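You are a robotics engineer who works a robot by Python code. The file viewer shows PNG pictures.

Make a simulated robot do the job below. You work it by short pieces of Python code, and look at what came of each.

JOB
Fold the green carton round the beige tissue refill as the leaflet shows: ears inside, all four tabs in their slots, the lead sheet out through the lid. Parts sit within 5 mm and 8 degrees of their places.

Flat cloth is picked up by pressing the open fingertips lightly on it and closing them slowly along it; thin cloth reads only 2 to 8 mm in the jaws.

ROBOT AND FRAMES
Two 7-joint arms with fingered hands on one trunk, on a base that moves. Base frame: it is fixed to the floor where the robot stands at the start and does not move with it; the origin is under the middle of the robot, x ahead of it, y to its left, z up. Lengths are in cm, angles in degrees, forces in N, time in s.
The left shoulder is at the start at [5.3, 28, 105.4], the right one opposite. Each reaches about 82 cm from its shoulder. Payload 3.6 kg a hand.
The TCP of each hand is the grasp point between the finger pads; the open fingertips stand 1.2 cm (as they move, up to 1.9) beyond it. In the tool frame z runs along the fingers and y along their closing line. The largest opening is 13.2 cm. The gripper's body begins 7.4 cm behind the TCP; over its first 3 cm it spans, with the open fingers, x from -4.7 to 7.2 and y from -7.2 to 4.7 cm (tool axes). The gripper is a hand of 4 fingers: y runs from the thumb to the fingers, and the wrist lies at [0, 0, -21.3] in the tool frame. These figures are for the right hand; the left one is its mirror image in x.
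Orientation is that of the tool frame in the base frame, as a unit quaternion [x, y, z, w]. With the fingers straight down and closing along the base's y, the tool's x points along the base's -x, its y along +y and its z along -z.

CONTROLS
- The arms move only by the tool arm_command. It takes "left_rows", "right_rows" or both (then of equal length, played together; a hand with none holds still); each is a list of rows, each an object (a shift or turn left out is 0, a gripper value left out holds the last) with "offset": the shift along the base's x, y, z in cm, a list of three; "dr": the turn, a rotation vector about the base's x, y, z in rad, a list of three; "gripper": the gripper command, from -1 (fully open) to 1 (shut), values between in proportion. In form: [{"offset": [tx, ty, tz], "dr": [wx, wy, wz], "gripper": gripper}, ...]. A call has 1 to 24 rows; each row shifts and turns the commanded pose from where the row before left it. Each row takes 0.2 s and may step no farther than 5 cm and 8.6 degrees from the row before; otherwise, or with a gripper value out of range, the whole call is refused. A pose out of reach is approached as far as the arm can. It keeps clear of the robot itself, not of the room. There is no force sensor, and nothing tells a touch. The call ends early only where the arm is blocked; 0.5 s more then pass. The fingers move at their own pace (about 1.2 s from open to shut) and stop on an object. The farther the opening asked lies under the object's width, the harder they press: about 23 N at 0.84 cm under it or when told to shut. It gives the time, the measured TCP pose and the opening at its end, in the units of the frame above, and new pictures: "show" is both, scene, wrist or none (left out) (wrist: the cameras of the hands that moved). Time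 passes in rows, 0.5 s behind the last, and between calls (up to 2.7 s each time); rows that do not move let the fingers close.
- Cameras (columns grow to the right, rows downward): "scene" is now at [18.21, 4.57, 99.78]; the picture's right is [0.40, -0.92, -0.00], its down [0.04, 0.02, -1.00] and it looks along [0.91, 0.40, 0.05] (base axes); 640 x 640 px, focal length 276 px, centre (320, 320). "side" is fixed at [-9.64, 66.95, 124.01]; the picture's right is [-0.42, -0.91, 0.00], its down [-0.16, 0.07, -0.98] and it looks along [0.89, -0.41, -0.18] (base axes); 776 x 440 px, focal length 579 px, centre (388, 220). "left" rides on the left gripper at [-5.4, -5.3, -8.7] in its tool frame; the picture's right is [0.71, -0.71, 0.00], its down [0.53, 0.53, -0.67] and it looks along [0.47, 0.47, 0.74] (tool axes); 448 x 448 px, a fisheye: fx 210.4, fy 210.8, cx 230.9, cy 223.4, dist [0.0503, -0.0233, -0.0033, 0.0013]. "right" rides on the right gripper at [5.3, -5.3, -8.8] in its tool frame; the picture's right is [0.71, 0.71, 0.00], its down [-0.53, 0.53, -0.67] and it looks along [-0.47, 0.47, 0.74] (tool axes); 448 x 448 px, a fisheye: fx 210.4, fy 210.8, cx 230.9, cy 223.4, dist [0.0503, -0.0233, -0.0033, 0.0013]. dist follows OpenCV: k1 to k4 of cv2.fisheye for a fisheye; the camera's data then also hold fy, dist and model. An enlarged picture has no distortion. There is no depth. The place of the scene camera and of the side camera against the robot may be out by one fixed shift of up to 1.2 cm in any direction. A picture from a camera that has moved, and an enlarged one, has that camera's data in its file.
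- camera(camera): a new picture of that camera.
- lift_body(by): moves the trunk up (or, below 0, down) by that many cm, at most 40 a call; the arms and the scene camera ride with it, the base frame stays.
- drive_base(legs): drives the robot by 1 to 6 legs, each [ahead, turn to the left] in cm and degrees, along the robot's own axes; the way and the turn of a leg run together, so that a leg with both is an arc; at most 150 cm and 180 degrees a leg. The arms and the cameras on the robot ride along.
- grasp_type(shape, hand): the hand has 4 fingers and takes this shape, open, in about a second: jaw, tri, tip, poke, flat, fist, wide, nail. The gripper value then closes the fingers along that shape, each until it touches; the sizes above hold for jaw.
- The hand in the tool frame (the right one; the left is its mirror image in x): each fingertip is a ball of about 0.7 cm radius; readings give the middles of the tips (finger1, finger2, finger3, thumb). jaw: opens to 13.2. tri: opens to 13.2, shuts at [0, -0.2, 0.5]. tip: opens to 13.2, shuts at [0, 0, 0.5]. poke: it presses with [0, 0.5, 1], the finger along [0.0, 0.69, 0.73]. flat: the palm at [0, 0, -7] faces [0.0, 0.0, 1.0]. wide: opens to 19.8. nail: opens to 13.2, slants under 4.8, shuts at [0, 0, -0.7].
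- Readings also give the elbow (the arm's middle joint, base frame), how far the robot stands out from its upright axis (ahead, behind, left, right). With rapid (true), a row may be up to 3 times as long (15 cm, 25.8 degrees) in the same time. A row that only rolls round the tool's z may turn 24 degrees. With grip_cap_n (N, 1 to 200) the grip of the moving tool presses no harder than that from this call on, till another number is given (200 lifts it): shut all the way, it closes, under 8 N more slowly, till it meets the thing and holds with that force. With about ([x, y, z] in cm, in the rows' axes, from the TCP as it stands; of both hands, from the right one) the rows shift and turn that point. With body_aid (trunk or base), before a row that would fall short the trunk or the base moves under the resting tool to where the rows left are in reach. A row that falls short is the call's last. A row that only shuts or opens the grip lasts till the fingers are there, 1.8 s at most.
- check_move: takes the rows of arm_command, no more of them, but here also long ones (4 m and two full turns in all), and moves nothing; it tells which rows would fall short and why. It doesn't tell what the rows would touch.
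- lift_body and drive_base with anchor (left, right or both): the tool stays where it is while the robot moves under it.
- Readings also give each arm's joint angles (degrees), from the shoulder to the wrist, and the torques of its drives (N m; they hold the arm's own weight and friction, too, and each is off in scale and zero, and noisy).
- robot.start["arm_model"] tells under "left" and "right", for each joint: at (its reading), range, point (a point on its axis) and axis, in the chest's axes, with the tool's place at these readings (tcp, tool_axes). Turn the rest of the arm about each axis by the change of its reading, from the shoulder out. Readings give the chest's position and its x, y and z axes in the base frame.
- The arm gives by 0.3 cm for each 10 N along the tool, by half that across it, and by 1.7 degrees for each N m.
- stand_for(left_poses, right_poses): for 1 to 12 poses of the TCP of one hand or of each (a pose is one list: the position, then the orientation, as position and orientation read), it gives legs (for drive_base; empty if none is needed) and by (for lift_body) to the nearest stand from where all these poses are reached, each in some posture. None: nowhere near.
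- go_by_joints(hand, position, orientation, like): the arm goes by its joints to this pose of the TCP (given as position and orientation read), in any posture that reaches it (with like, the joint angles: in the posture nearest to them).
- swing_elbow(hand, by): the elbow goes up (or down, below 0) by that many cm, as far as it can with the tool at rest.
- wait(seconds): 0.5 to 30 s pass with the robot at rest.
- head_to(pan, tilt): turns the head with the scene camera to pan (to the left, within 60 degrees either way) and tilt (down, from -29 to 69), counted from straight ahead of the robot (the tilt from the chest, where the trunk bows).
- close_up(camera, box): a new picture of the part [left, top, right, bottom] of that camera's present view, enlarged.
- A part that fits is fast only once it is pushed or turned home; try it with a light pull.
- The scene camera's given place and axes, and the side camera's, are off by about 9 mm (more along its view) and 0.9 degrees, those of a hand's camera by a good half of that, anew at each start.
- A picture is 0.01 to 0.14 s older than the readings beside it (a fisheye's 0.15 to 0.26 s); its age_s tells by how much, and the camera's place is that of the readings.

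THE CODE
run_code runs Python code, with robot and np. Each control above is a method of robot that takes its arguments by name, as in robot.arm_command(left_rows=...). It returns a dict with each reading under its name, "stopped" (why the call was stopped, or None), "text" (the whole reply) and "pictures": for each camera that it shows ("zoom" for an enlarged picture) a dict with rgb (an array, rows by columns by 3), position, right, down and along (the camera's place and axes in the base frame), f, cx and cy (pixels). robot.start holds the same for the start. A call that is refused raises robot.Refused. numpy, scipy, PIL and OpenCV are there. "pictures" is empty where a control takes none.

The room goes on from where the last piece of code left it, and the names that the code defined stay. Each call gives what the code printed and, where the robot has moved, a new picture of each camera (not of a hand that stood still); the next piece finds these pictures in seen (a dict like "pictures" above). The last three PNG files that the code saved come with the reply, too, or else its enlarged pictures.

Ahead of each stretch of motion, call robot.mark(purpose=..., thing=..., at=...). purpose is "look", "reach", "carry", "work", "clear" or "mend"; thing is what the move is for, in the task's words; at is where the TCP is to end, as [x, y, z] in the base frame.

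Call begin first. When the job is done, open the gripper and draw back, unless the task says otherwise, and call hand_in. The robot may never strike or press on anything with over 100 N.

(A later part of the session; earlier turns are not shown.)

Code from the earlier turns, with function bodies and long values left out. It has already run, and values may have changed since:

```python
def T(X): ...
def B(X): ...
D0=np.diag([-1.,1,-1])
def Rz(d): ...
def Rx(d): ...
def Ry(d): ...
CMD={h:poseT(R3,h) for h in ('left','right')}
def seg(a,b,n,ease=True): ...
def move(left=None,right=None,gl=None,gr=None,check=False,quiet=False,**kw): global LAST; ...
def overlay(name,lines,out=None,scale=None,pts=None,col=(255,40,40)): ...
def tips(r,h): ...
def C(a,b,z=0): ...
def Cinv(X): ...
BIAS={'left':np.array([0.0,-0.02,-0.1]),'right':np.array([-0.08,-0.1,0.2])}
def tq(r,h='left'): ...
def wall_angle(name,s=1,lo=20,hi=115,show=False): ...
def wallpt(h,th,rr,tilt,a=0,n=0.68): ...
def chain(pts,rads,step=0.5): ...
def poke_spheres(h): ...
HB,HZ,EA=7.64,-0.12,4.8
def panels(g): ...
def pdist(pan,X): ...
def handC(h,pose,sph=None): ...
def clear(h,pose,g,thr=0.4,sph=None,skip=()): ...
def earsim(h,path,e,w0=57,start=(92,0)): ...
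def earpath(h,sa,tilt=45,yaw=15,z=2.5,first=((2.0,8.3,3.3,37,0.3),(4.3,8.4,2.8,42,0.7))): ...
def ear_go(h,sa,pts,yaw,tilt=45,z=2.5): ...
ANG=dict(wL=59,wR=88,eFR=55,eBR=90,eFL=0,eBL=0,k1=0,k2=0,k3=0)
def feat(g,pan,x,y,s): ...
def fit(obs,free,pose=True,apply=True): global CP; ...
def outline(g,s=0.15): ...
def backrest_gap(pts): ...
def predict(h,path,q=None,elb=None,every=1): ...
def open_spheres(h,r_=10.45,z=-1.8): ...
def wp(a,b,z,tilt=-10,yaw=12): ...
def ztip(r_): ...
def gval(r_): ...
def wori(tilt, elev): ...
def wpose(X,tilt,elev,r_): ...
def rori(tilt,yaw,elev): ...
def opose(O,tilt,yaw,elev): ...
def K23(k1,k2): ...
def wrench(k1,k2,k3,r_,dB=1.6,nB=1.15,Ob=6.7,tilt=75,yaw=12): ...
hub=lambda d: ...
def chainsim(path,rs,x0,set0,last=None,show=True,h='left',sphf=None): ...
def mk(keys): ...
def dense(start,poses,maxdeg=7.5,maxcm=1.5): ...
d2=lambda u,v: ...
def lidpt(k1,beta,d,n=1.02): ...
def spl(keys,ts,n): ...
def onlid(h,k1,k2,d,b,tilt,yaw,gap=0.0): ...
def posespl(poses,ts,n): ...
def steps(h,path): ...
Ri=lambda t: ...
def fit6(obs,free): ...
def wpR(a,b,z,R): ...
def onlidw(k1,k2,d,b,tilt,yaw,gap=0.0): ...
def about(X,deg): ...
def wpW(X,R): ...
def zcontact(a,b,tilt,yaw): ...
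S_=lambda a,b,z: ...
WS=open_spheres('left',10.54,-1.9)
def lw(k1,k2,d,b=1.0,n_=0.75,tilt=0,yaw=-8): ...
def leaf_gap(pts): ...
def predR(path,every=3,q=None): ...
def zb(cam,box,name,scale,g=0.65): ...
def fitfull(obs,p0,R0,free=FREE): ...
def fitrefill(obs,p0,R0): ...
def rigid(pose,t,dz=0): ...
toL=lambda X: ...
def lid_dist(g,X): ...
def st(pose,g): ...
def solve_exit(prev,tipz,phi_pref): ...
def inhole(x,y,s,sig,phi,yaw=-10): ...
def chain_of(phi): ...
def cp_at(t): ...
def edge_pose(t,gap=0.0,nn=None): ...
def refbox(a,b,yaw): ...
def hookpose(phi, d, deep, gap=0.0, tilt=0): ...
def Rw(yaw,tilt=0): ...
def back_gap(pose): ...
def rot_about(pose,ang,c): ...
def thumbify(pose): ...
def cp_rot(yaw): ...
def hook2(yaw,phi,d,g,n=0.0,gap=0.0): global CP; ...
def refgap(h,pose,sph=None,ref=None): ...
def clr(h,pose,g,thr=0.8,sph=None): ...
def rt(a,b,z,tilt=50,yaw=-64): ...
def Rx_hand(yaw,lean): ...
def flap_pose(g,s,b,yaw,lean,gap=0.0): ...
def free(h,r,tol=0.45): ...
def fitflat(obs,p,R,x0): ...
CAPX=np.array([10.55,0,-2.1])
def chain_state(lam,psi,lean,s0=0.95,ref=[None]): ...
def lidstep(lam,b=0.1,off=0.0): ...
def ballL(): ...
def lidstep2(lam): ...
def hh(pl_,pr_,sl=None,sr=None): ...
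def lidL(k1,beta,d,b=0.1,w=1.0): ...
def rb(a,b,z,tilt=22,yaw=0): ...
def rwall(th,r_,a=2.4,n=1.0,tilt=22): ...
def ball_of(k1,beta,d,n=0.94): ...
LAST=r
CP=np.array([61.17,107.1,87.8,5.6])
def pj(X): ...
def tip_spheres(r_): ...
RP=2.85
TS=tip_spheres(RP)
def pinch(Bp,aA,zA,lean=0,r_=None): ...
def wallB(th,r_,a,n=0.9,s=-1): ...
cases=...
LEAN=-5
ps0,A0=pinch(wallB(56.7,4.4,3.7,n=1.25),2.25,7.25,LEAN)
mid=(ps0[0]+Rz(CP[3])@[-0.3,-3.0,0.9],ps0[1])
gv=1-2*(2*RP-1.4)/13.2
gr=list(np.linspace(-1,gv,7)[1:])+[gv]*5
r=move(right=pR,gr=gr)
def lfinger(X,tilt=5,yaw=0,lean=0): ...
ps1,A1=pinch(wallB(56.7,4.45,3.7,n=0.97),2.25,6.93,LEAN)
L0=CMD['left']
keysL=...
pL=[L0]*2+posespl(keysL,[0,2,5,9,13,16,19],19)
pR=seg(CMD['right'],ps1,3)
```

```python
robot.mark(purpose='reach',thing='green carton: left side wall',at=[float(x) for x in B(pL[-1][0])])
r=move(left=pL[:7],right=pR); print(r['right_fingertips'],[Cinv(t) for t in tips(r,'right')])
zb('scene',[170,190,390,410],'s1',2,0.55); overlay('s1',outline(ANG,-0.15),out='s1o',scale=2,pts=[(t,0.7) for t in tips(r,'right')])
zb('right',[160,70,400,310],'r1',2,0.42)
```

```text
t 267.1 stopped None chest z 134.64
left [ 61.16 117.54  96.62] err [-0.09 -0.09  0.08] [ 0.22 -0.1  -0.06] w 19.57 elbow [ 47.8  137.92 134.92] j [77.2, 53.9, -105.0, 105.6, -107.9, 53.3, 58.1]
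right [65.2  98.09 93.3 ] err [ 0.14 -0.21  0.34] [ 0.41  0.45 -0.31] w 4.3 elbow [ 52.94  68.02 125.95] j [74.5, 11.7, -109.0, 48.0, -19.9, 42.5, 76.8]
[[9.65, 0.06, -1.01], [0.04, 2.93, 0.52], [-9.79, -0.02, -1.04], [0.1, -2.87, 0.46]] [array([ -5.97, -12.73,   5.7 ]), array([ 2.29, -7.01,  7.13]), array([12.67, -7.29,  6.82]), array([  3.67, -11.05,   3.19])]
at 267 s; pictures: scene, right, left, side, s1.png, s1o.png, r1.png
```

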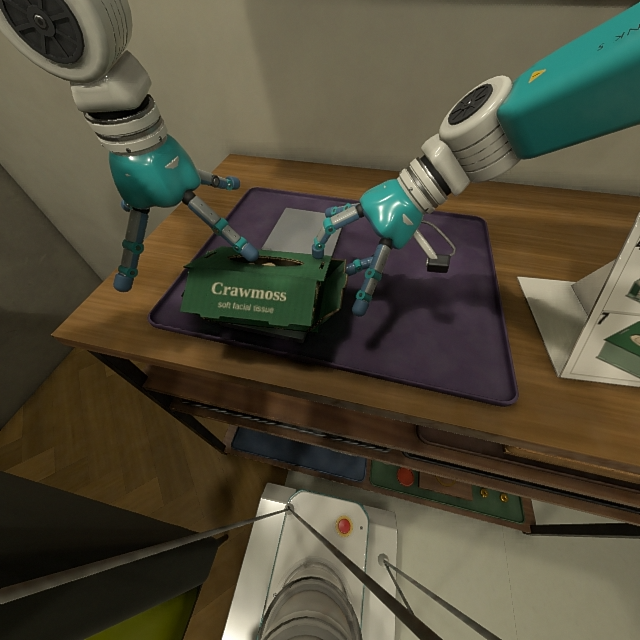

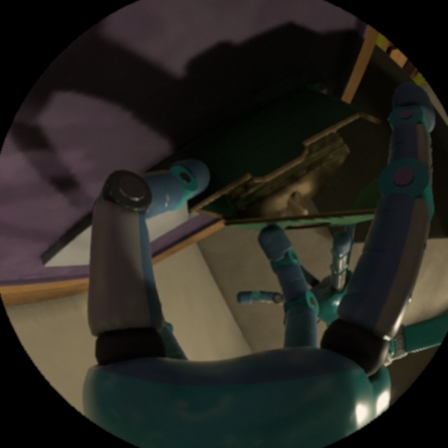

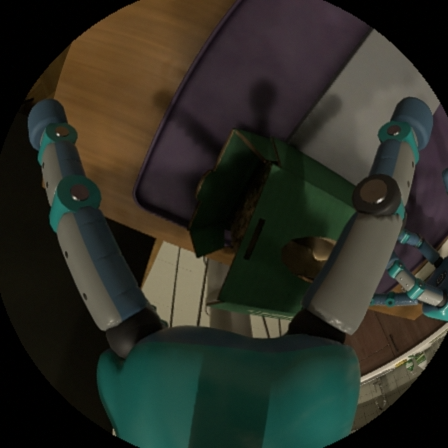

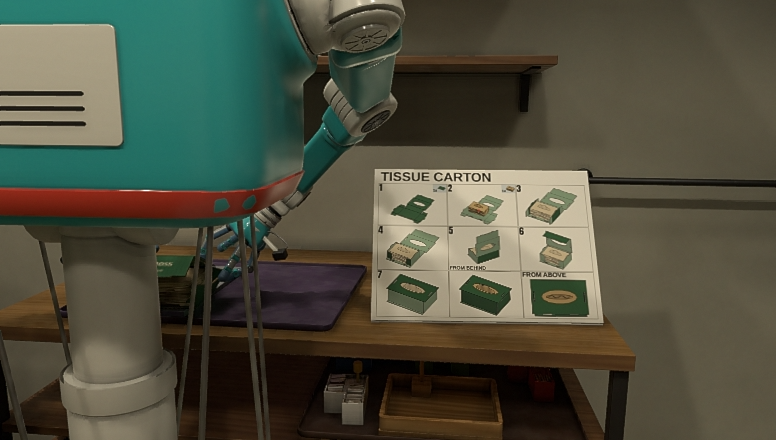

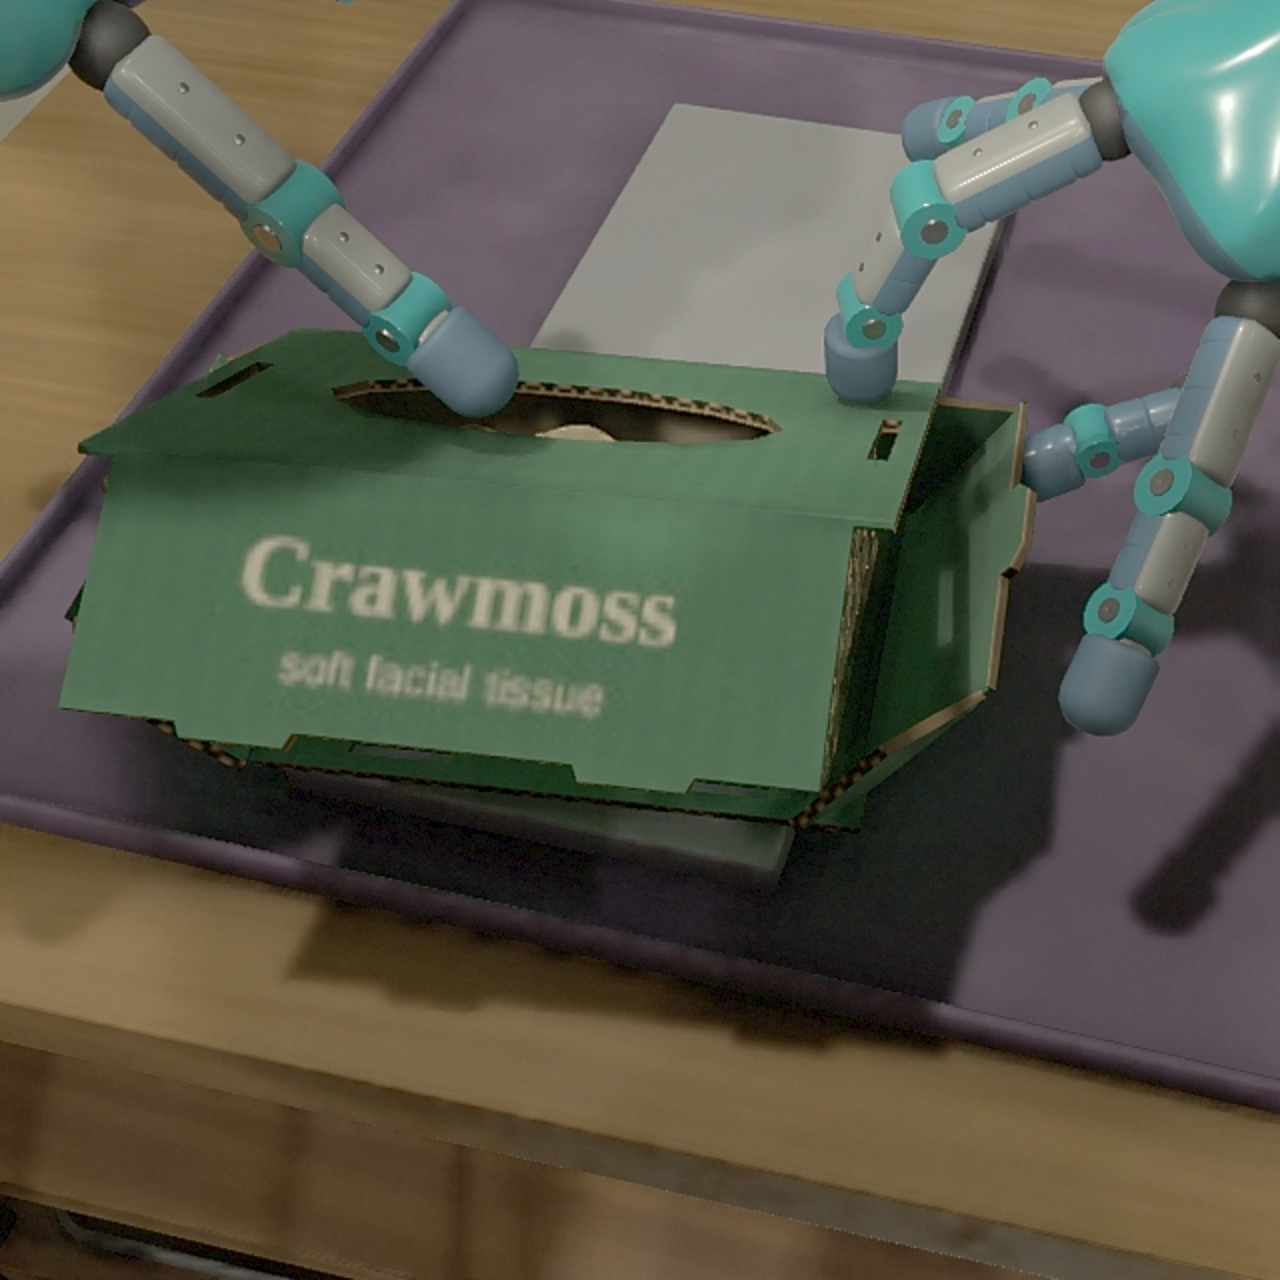

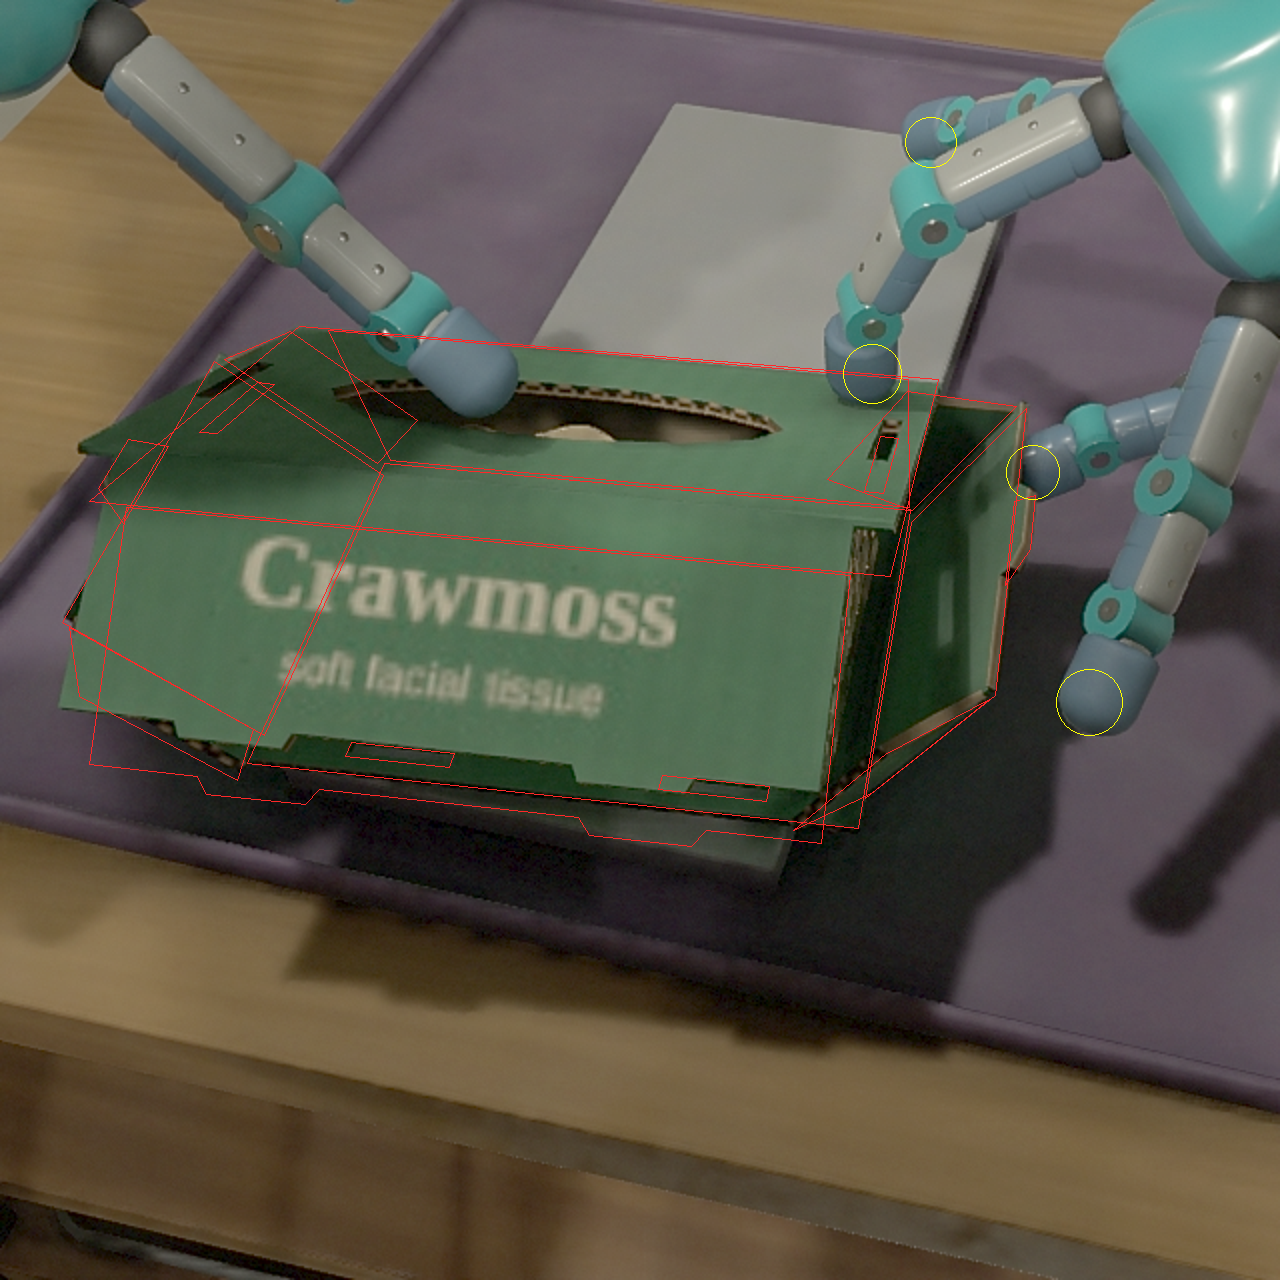

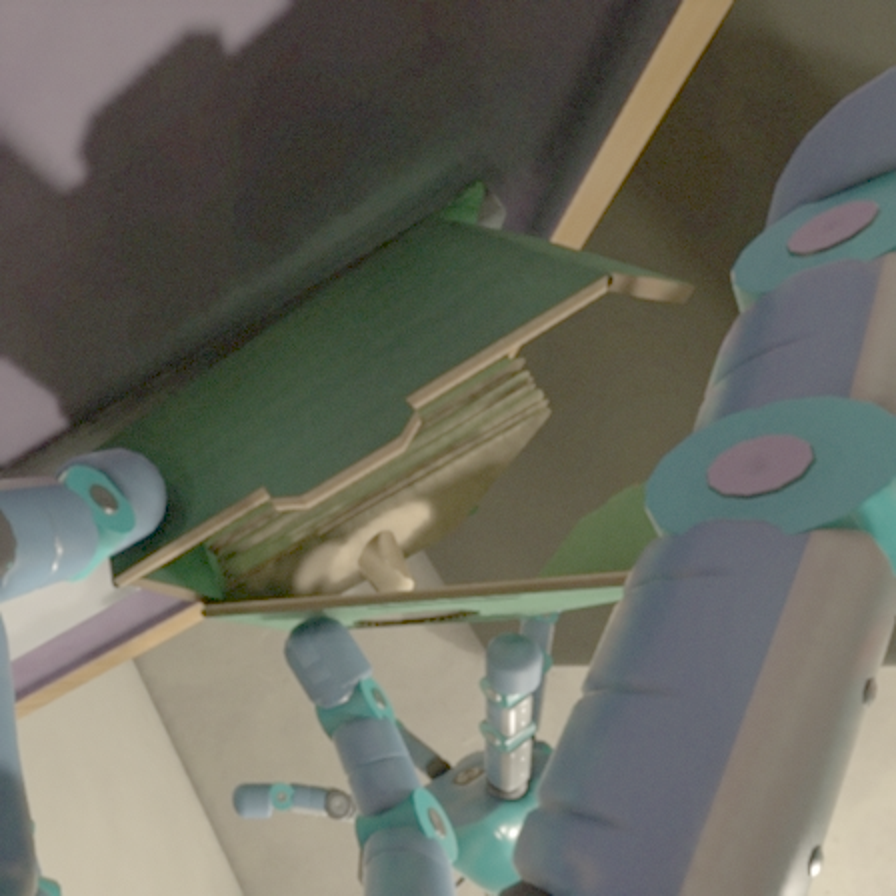

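```python
ANG.update(k2=55)
obs=[('s1','lid',10.47,-8.42,-0.15,895,523),('s1','lid',10.47,8.42,-0.15,79,446),('s1','lid',-0.05,-8.42,-0.15,941,383),('s1','lid',-0.05,8.42,-0.15,298,328),('s1','lid',3.75,-7.41,-0.15,882,420),('s1','lid',6.76,-7.84,-0.15,888,461),('s1','lid',3.75,7.41,-0.15,274,364),('s1','lid',6.76,7.84,-0.15,196,397),
('s1','flap',5.39,-7.62,-0.15,820,791),('s1','flap',5.39,7.62,-0.15,61,707),('s1','wR',-4.86,5.38,0.15,989,688),('s1','wL',-4.86,5.38,0.15,66,616),('s1','wL',4.86,5.38,0.15,222,355),('s1','base',-5.91,-7.72,0.15,861,826),('s1','base',-5.91,7.72,0.15,247,759),('s1','wR',4.86,5.38,0.15,1019,407)]
p,R,g=fitfull(obs,CP[:3],Rz(CP[3]),free=['k1','k2','k3','wL','wR'])
fit(obs,['k1','k2','k3','wL','wR'])
print([clr('left',p_,ANG,0.9,WS) for p_ in pL[7:]])
r=move(left=pL[7:]); print(ballL(),r['left_fingertips'])
zb('scene',[140,190,360,410],'s1',2,0.55); overlay('s1',outline(ANG,-0.15),out='s1o',scale=2,pts=[(C(*ballL()),0.85)])
zb('left',[170,130,410,370],'l1',2,0.45)
```

```text
[ 61.13 107.06  87.83] yaw,pitch,roll [5.5 0.5 0.1] {'k1': 100.3, 'k2': 55.4, 'k3': 51.2, 'wL': 44.3, 'wR': 56.3} [0.7 0.5 0.6 1.8 0.9 0.4 1.3 0.9 0.7 0.6 1.2 0.5 0.5 1.1 0.8 1.2]
pose [ 61.19 107.06  87.8    5.41] {'k1': 100.5, 'k2': 54.8, 'k3': 51.4, 'wL': 44.0, 'wR': 56.3} res [0.8 0.4 0.7 1.9 0.7 0.6 1.3 1.  0.5 0.7 1.8 1.1 0.3 1.  0.3 1.8]
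[{}, {}, {}, {}, {}, {}, {}, {}, {}, {}, {'fx--tray': 1.64}, {'fx--tray': 1.13}, {'f2-tray': 1.67, 'fx--tray': 0.75, 'th-tray': 1.67}, {'fx+-wL': 0.5, 'f2-tray': 1.53, 'fx--tray': 0.6, 'th-tray': 1.53}]
t 270.3 stopped None chest z 134.64
left [ 62.64 129.67  86.6 ] err [-0.13 -0.08  0.07] [ 0.41 -0.15 -0.44] w 19.57 elbow [ 44.36 140.55 128.5 ] j [61.6, 55.8, -103.0, 78.2, -87.1, 41.5, 37.3]
right [65.15 98.12 93.36] err [ 0.09 -0.18  0.4 ] [ 0.5   0.5  -0.31] w 4.26 elbow [ 52.94  68.02 125.95] j [74.5, 11.7, -108.9, 48.0, -19.9, 42.5, 76.8]
[ 3.5  12.15  1.56] [[-10.41, -0.08, -1.82], [-0.05, 10.4, -1.77], [10.36, 0.02, -1.75], [0.01, -10.46, -1.91]]
at 270 s; pictures: scene, left, side, s1.png, s1o.png, l1.png
```

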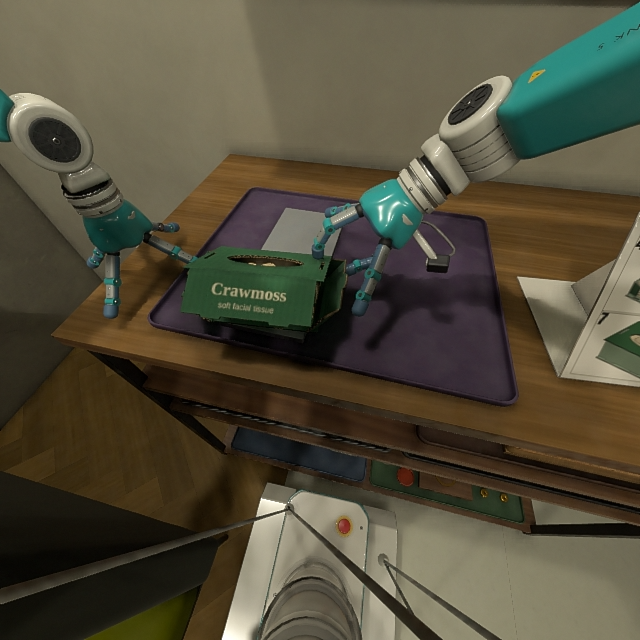

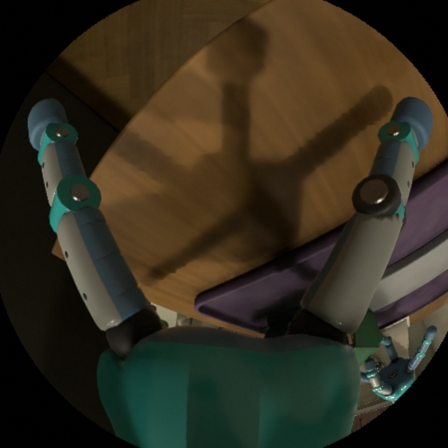

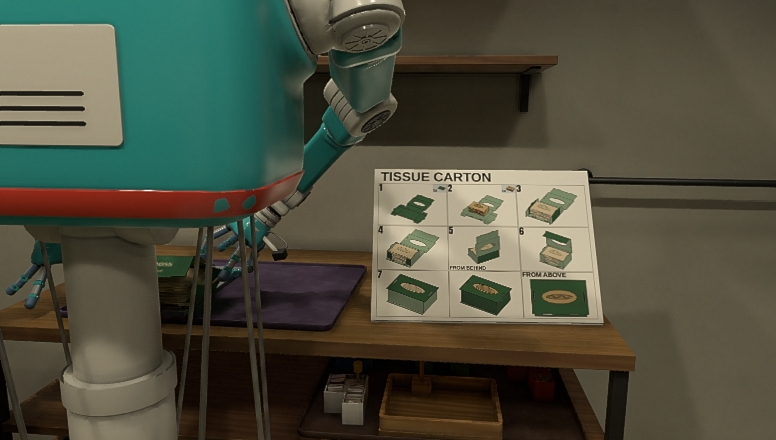

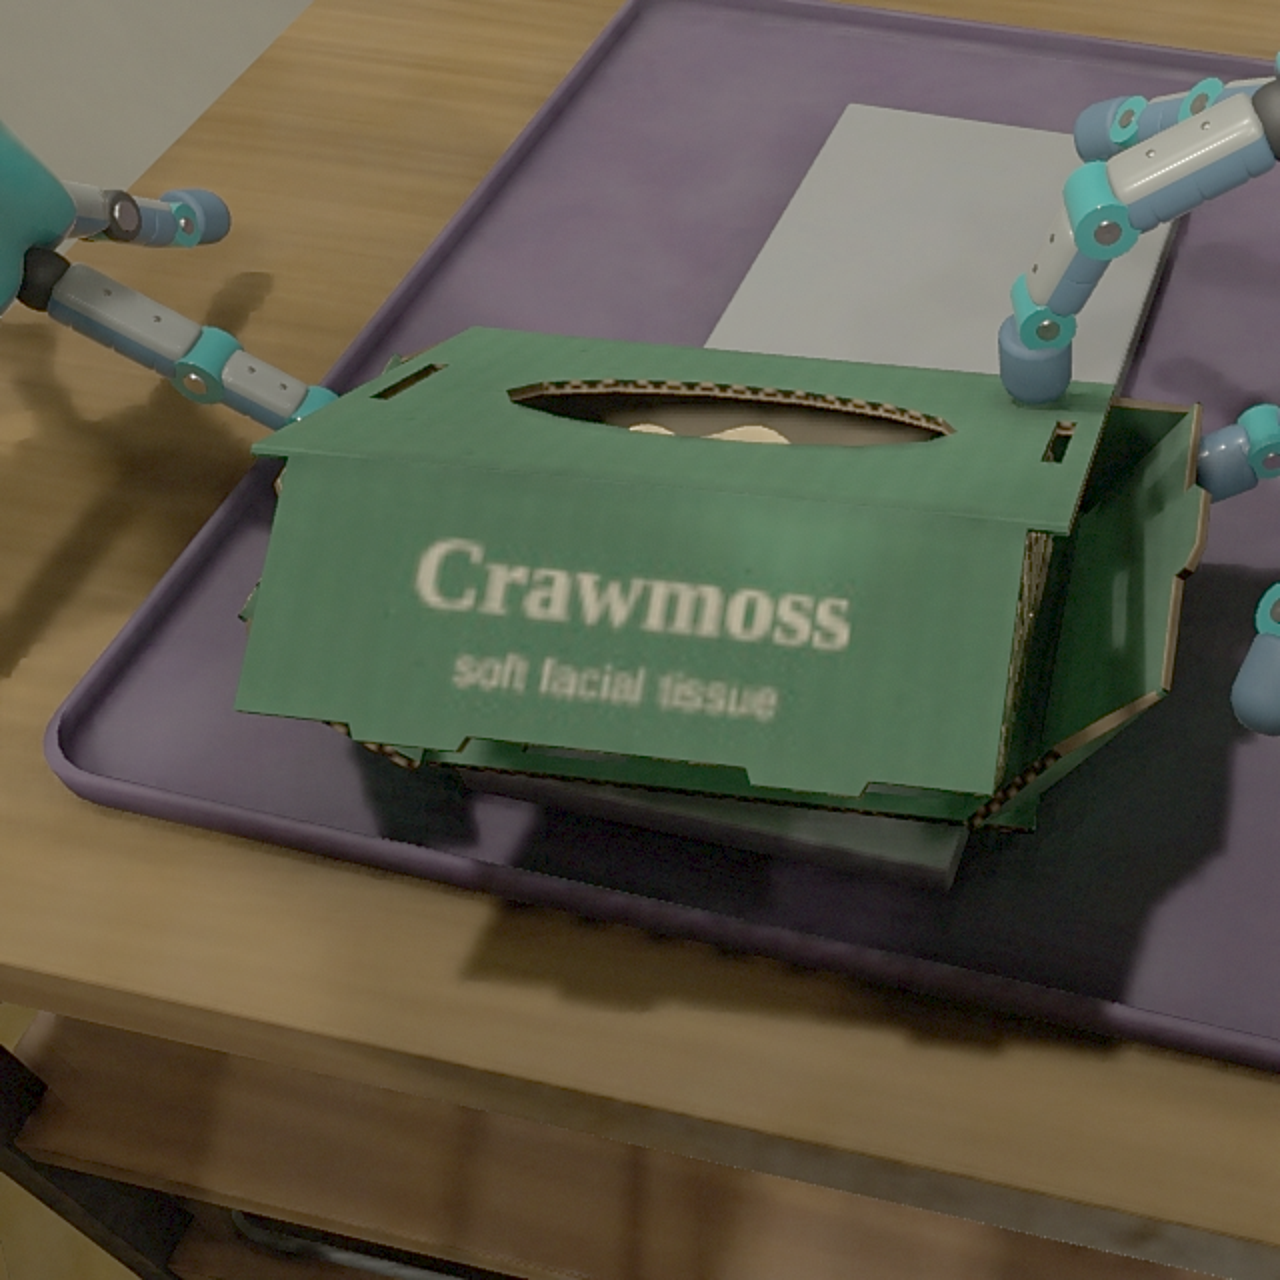

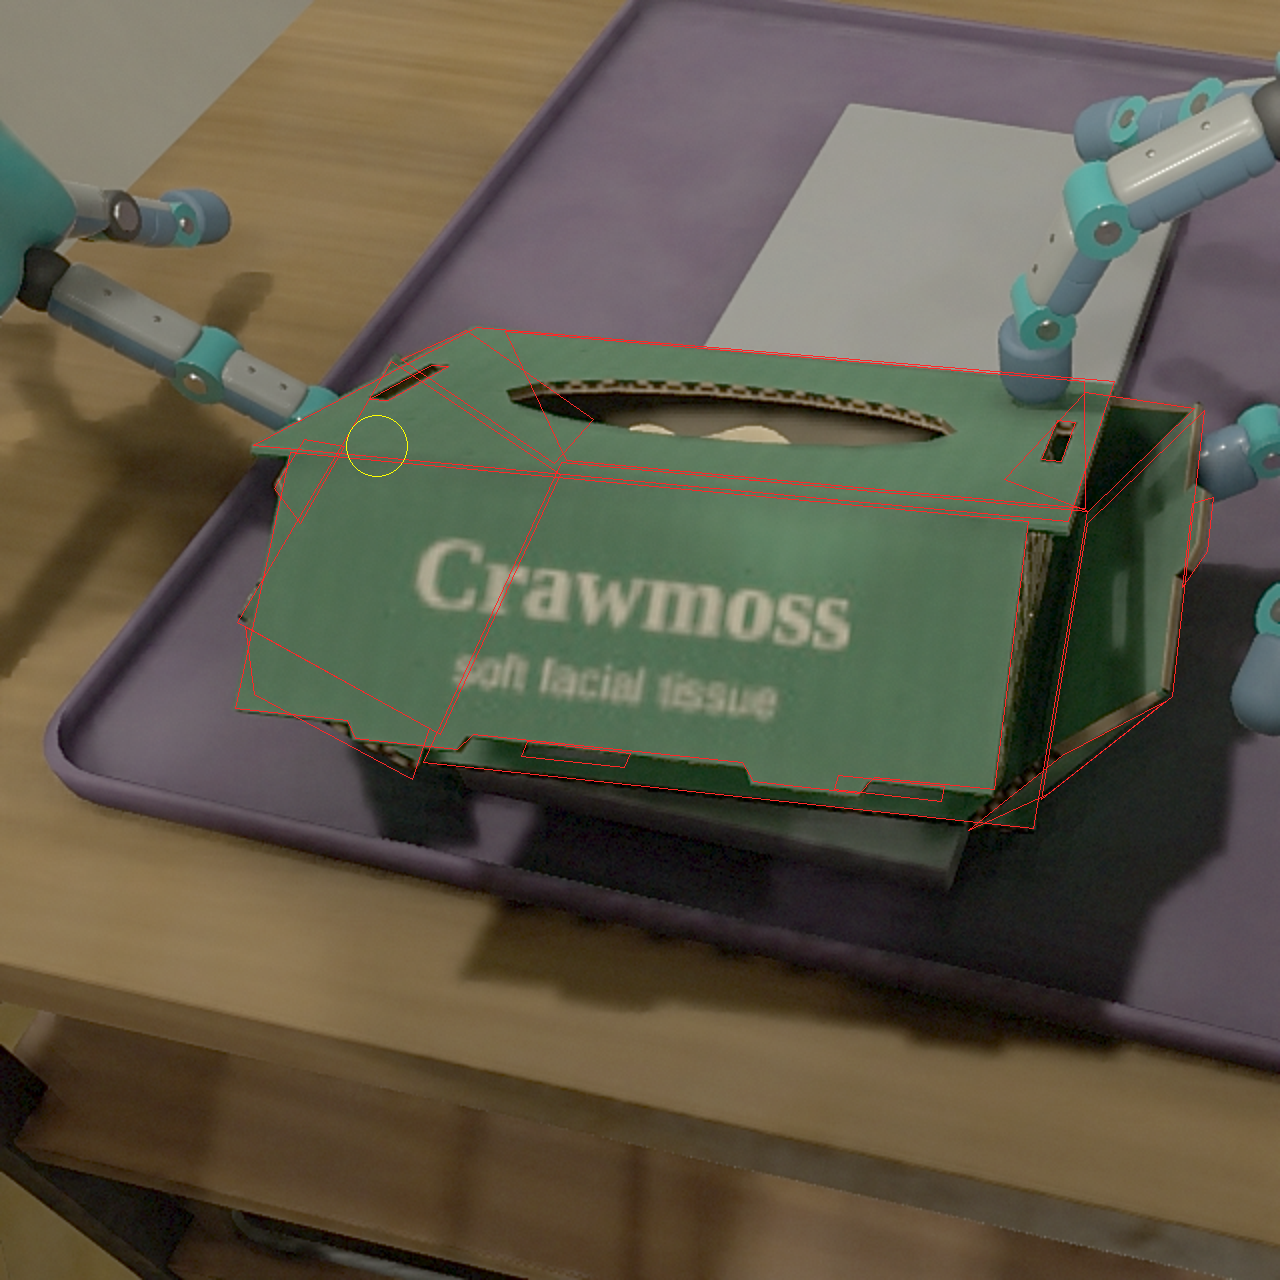

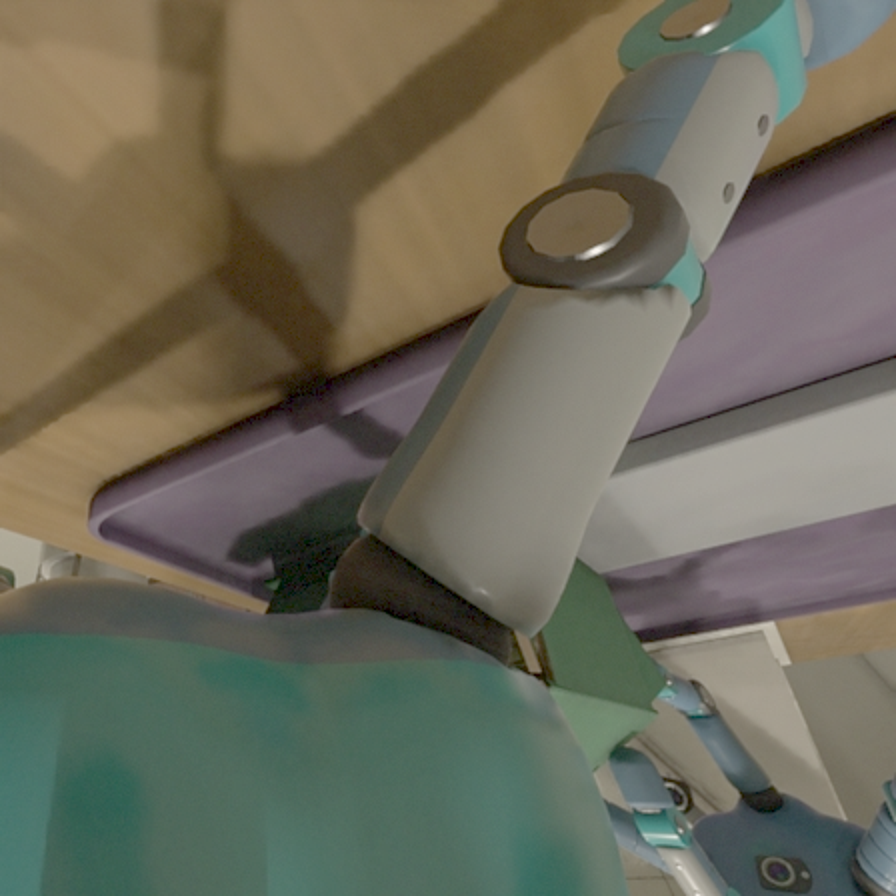

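```python
CL=np.array([0.15,-0.2,0.2])   # left fingertip correction, from its readings
kL=spl([[43.5,4.3,1.5],[44,4.7,0.98],[55,4.3,0.92],[65,4.0,0.92],[75,3.9,0.92]],[0,2,6,10,14],14)
kR=spl([[56.5,4.45,0.97],[56.5,4.45,0.92],[62,4.25,0.88],[68,4.05,0.88],[76,3.95,0.88]],[0,2,6,10,14],14)
pL=[lfinger(wallB(k[0],k[1],3.7,n=k[2],s=1)+CL*0.5) for k in kL]
pR=[pinch(wallB(k[0],k[1],3.7,n=k[2]),2.25+0.1*i/13,6.95,LEAN)[0] for i,k in enumerate(kR)]
print(steps('left',pL),steps('right',pR))
robot.mark(purpose='work',thing='green carton: both side walls up under the lid',at=[float(x) for x in B(pR[-1][0])])
r=move(left=pL,right=pR); print(ballL(),[Cinv(t) for t in tips(r,'right')][1::2])
g=dict(ANG,wL=75,wR=76,k1=96,k2=63)
zb('scene',[160,200,380,420],'s1',2,0.55); overlay('s1',outline(g,-0.15),out='s1o',scale=2,pts=[(C(*ballL()),0.85)])
zb('right',[160,70,400,310],'r1',2,0.42)
```

```text
[0.5 0.2] [0.2 0.8]
t 273.6 stopped None chest z 134.64
left [ 63.   127.25  88.16] err [-0.17 -0.04 -0.02] [ 0.56 -0.09 -0.09] w 19.58 elbow [ 45.19 140.22 129.42] j [64.2, 55.2, -103.2, 81.4, -89.1, 43.4, 42.5]
right [65.34 99.61 93.52] err [ 0.43 -0.31  0.3 ] [ 0.27  0.35 -0.4 ] w 4.23 elbow [ 53.69  69.21 128.27] j [79.7, 9.9, -114.5, 52.7, -21.3, 34.8, 86.4]
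[3.66 9.7  3.09] [array([ 2.73, -5.44,  6.95]), array([ 4.03, -9.53,  3.53])]
at 274 s; pictures: scene, right, left, side, s1.png, s1o.png, r1.png
```

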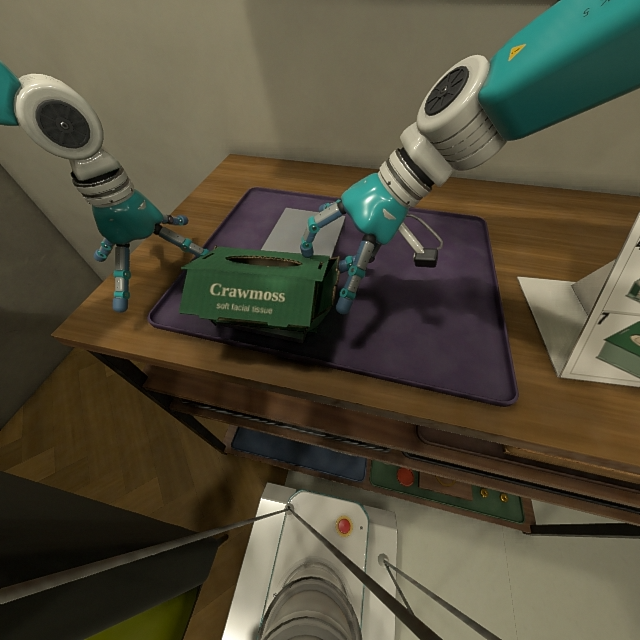

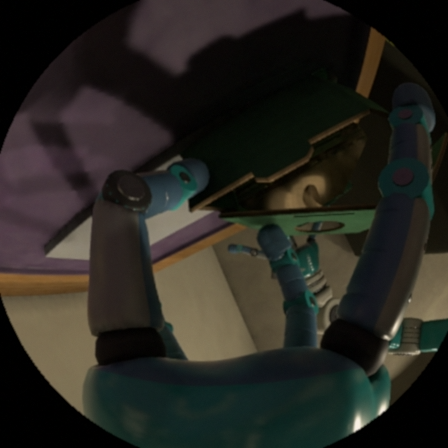

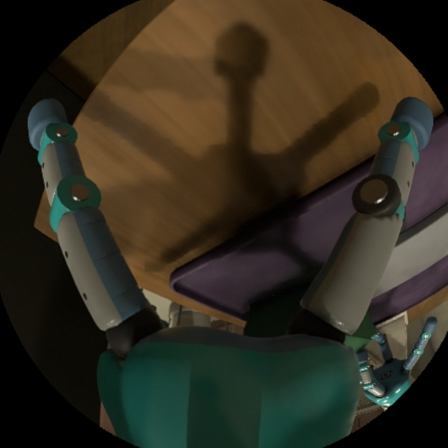

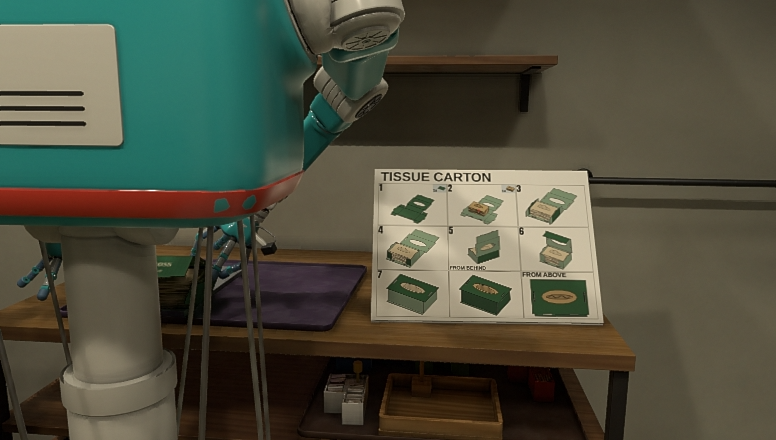

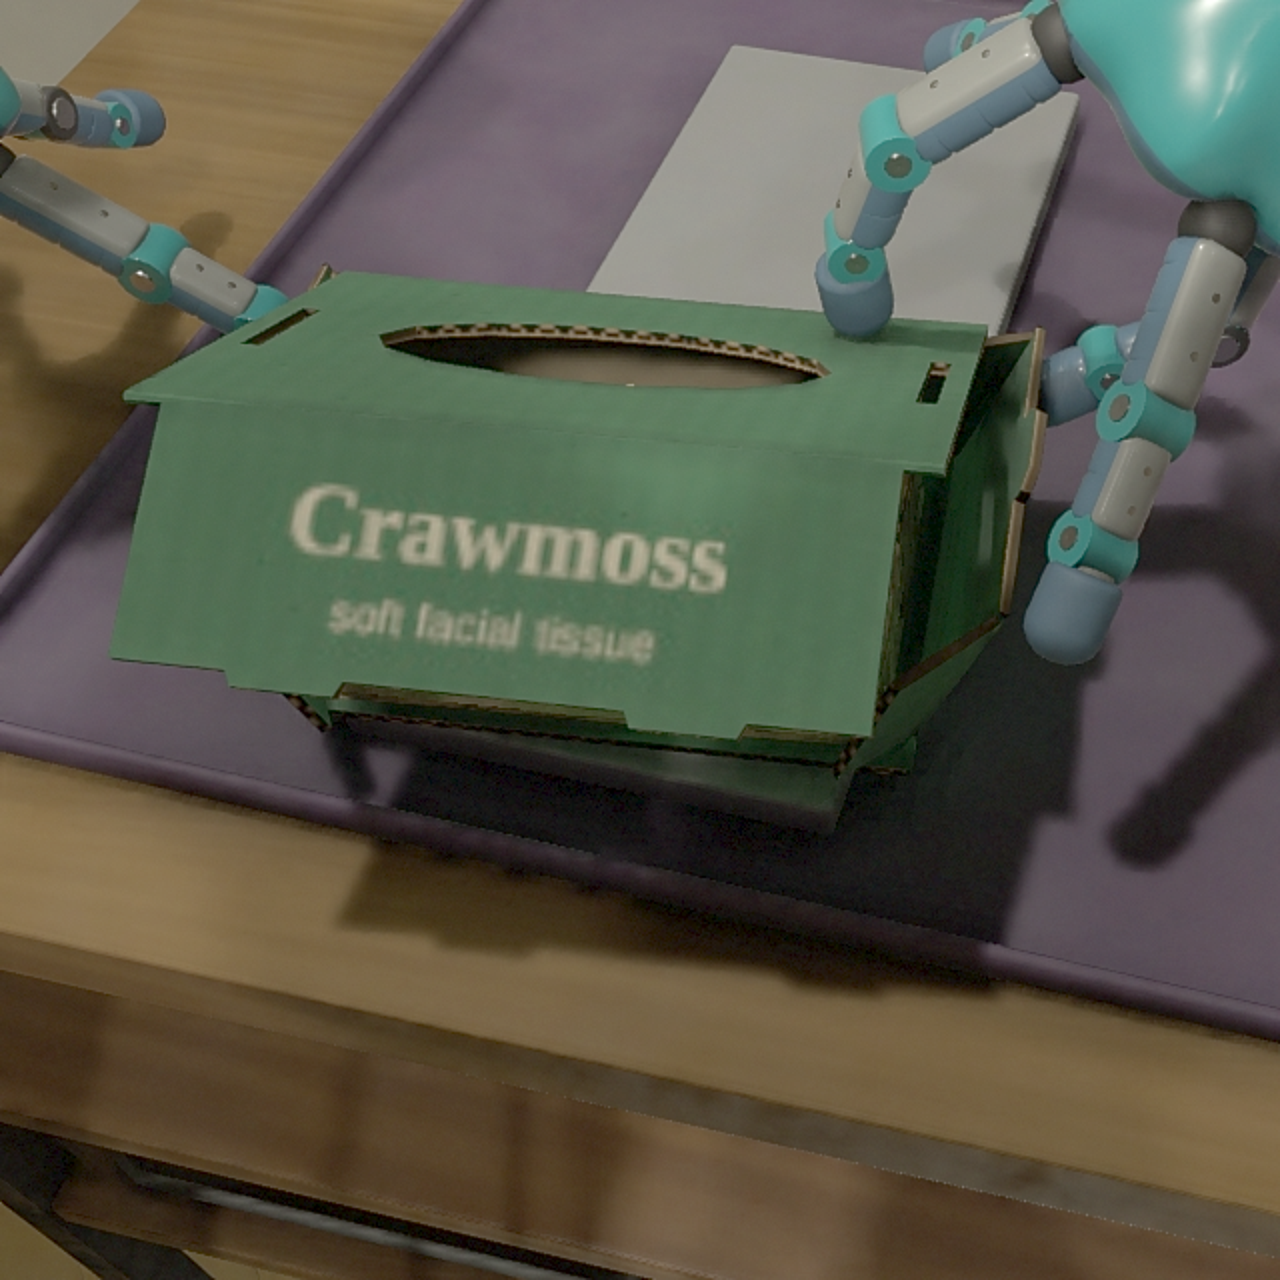

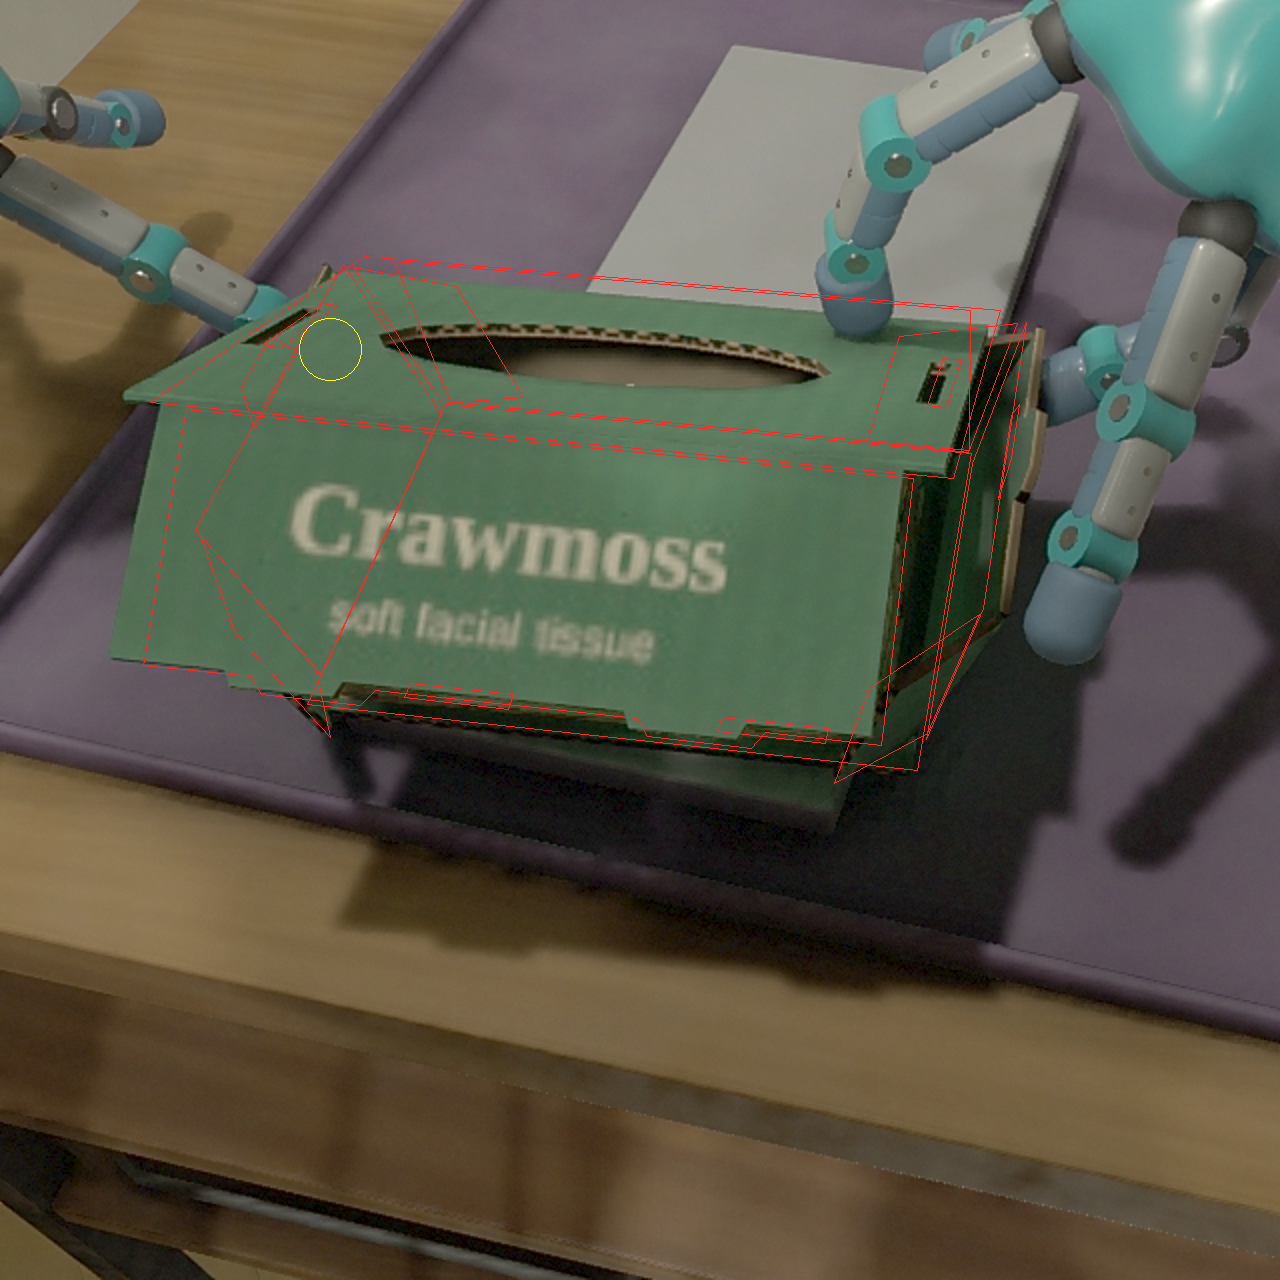

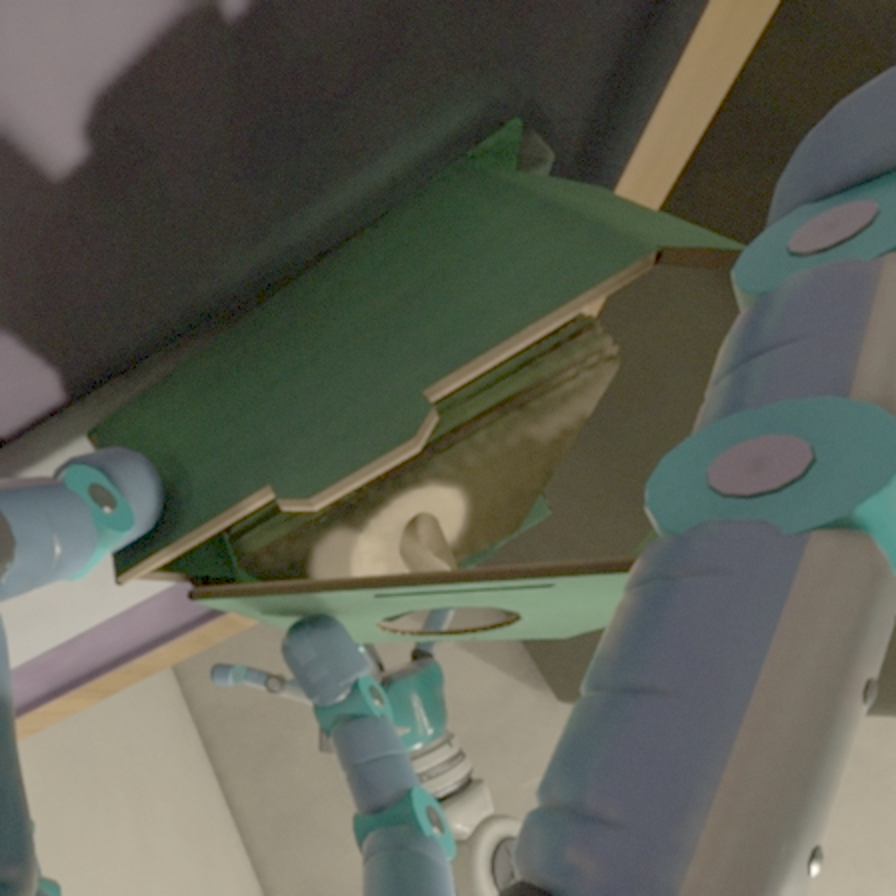

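```python
ANG.update(wL=70,wR=70,k1=100,k2=56)
obs=[('s1','lid',10.47,-8.42,-0.15,948,468),('s1','lid',10.47,8.42,-0.15,124,395),('s1','lid',-0.05,-8.42,-0.15,986,325),('s1','lid',-0.05,8.42,-0.15,337,272),('s1','lid',3.75,-7.41,-0.15,929,362),('s1','lid',6.76,-7.84,-0.15,936,403),('s1','lid',3.75,7.41,-0.15,320,310),('s1','lid',6.76,7.84,-0.15,241,343),
('s1','flap',5.39,-7.62,-0.15,871,737),('s1','flap',5.39,7.62,-0.15,110,658),('s1','wR',-4.86,5.38,0.15,1002,610),('s1','wL',4.86,5.38,0.15,331,267),('s1','base',-5.91,-7.72,0.15,908,770),('s1','wR',4.86,5.38,0.15,1033,329)]
p,R,g=fitfull(obs,CP[:3],Rz(CP[3]),free=['k1','k2','k3','wL','wR'])
fit(obs,['k1','k2','k3','wL','wR'])
obsR=[('r1','wR',4.86,5.38,-0.15,118,578),('r1','wR',-4.86,5.38,-0.15,655,252),('r1','wR',1.43,5.38,-0.15,270,487),('r1','wR',-1.43,5.38,-0.15,424,392),('r1','wR',-0.92,6.2,-0.15,417,442),('r1','wR',0.92,6.2,-0.15,305,503),('r1','wR',4.86,0,-0.15,89,437),('r1','base',-5.91,-7.72,0.0,519,118),('r1','lid',-0.05,-8.42,-0.15,194,598),('r1','lid',-0.05,-8.42,0.15,191,586),('r1','lid',3.75,-7.63,-0.15,376,596),('r1','lid',6.76,-7.63,-0.15,552,586)]
pr_,Rr_,g2=fitfull(obsR,CP[:3],Rz(CP[3]),free=['k1','k2','wR'])
x=fitflat([('r1',(-4.25,-6.85,4.77),618,358),('r1',(4.25,-6.85,4.77),245,570),('r1',(0,-4.3,4.77),403,548),('r1',(-4.25,6.85,4.77),538,497)],pr_,Rr_,[-1.0,0.2,0])
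print(ballL(),[Cinv(t) for t in tips(LAST,'right')][1::2],'beta',180-ANG['k1']-ANG['k2'])
zb('side',[150,235,250,335],'d1',2,0.45); overlay('d1',outline(ANG,-0.15)+refbox(*x),out='d1o',scale=2)
overlay('r1',outline(ANG,-0.15)+refbox(*x),out='r1o',scale=2)
```

```text
[ 60.86 107.33  87.95] yaw,pitch,roll [6.3 1.5 0.5] {'k1': 100.0, 'k2': 57.2, 'k3': 51.4, 'wL': 73.4, 'wR': 66.6} [1.1 0.7 0.9 3.3 1.1 1.1 1.6 1.3 1.8 0.6 1.1 0.1 1.6 1.3]
pose [ 61.08 107.3   87.8    6.01] {'k1': 100.5, 'k2': 55.0, 'k3': 51.7, 'wL': 72.1, 'wR': 66.7} res [3.  0.4 1.2 4.8 0.7 1.  1.6 1.7 1.2 0.7 3.  0.4 1.9 1.2]
[ 61.06 107.19  87.48] yaw,pitch,roll [ 6.  -0.4 -2.3] {'k1': 102.5, 'k2': 51.7, 'wR': 66.6} [2.1 1.2 1.  0.7 0.6 2.5 6.1 0.9 1.2 0.7 1.3 0.8]
refill [-1.68  0.36  7.01] [ 8.5  2.2 22.8  2. ]
[3.85 9.41 3.09] [array([ 2.75, -5.73,  6.95]), array([ 4.01, -9.83,  3.53])] beta 24.45277476538648
at 274 s; pictures: d1.png, d1o.png, r1o.png
```

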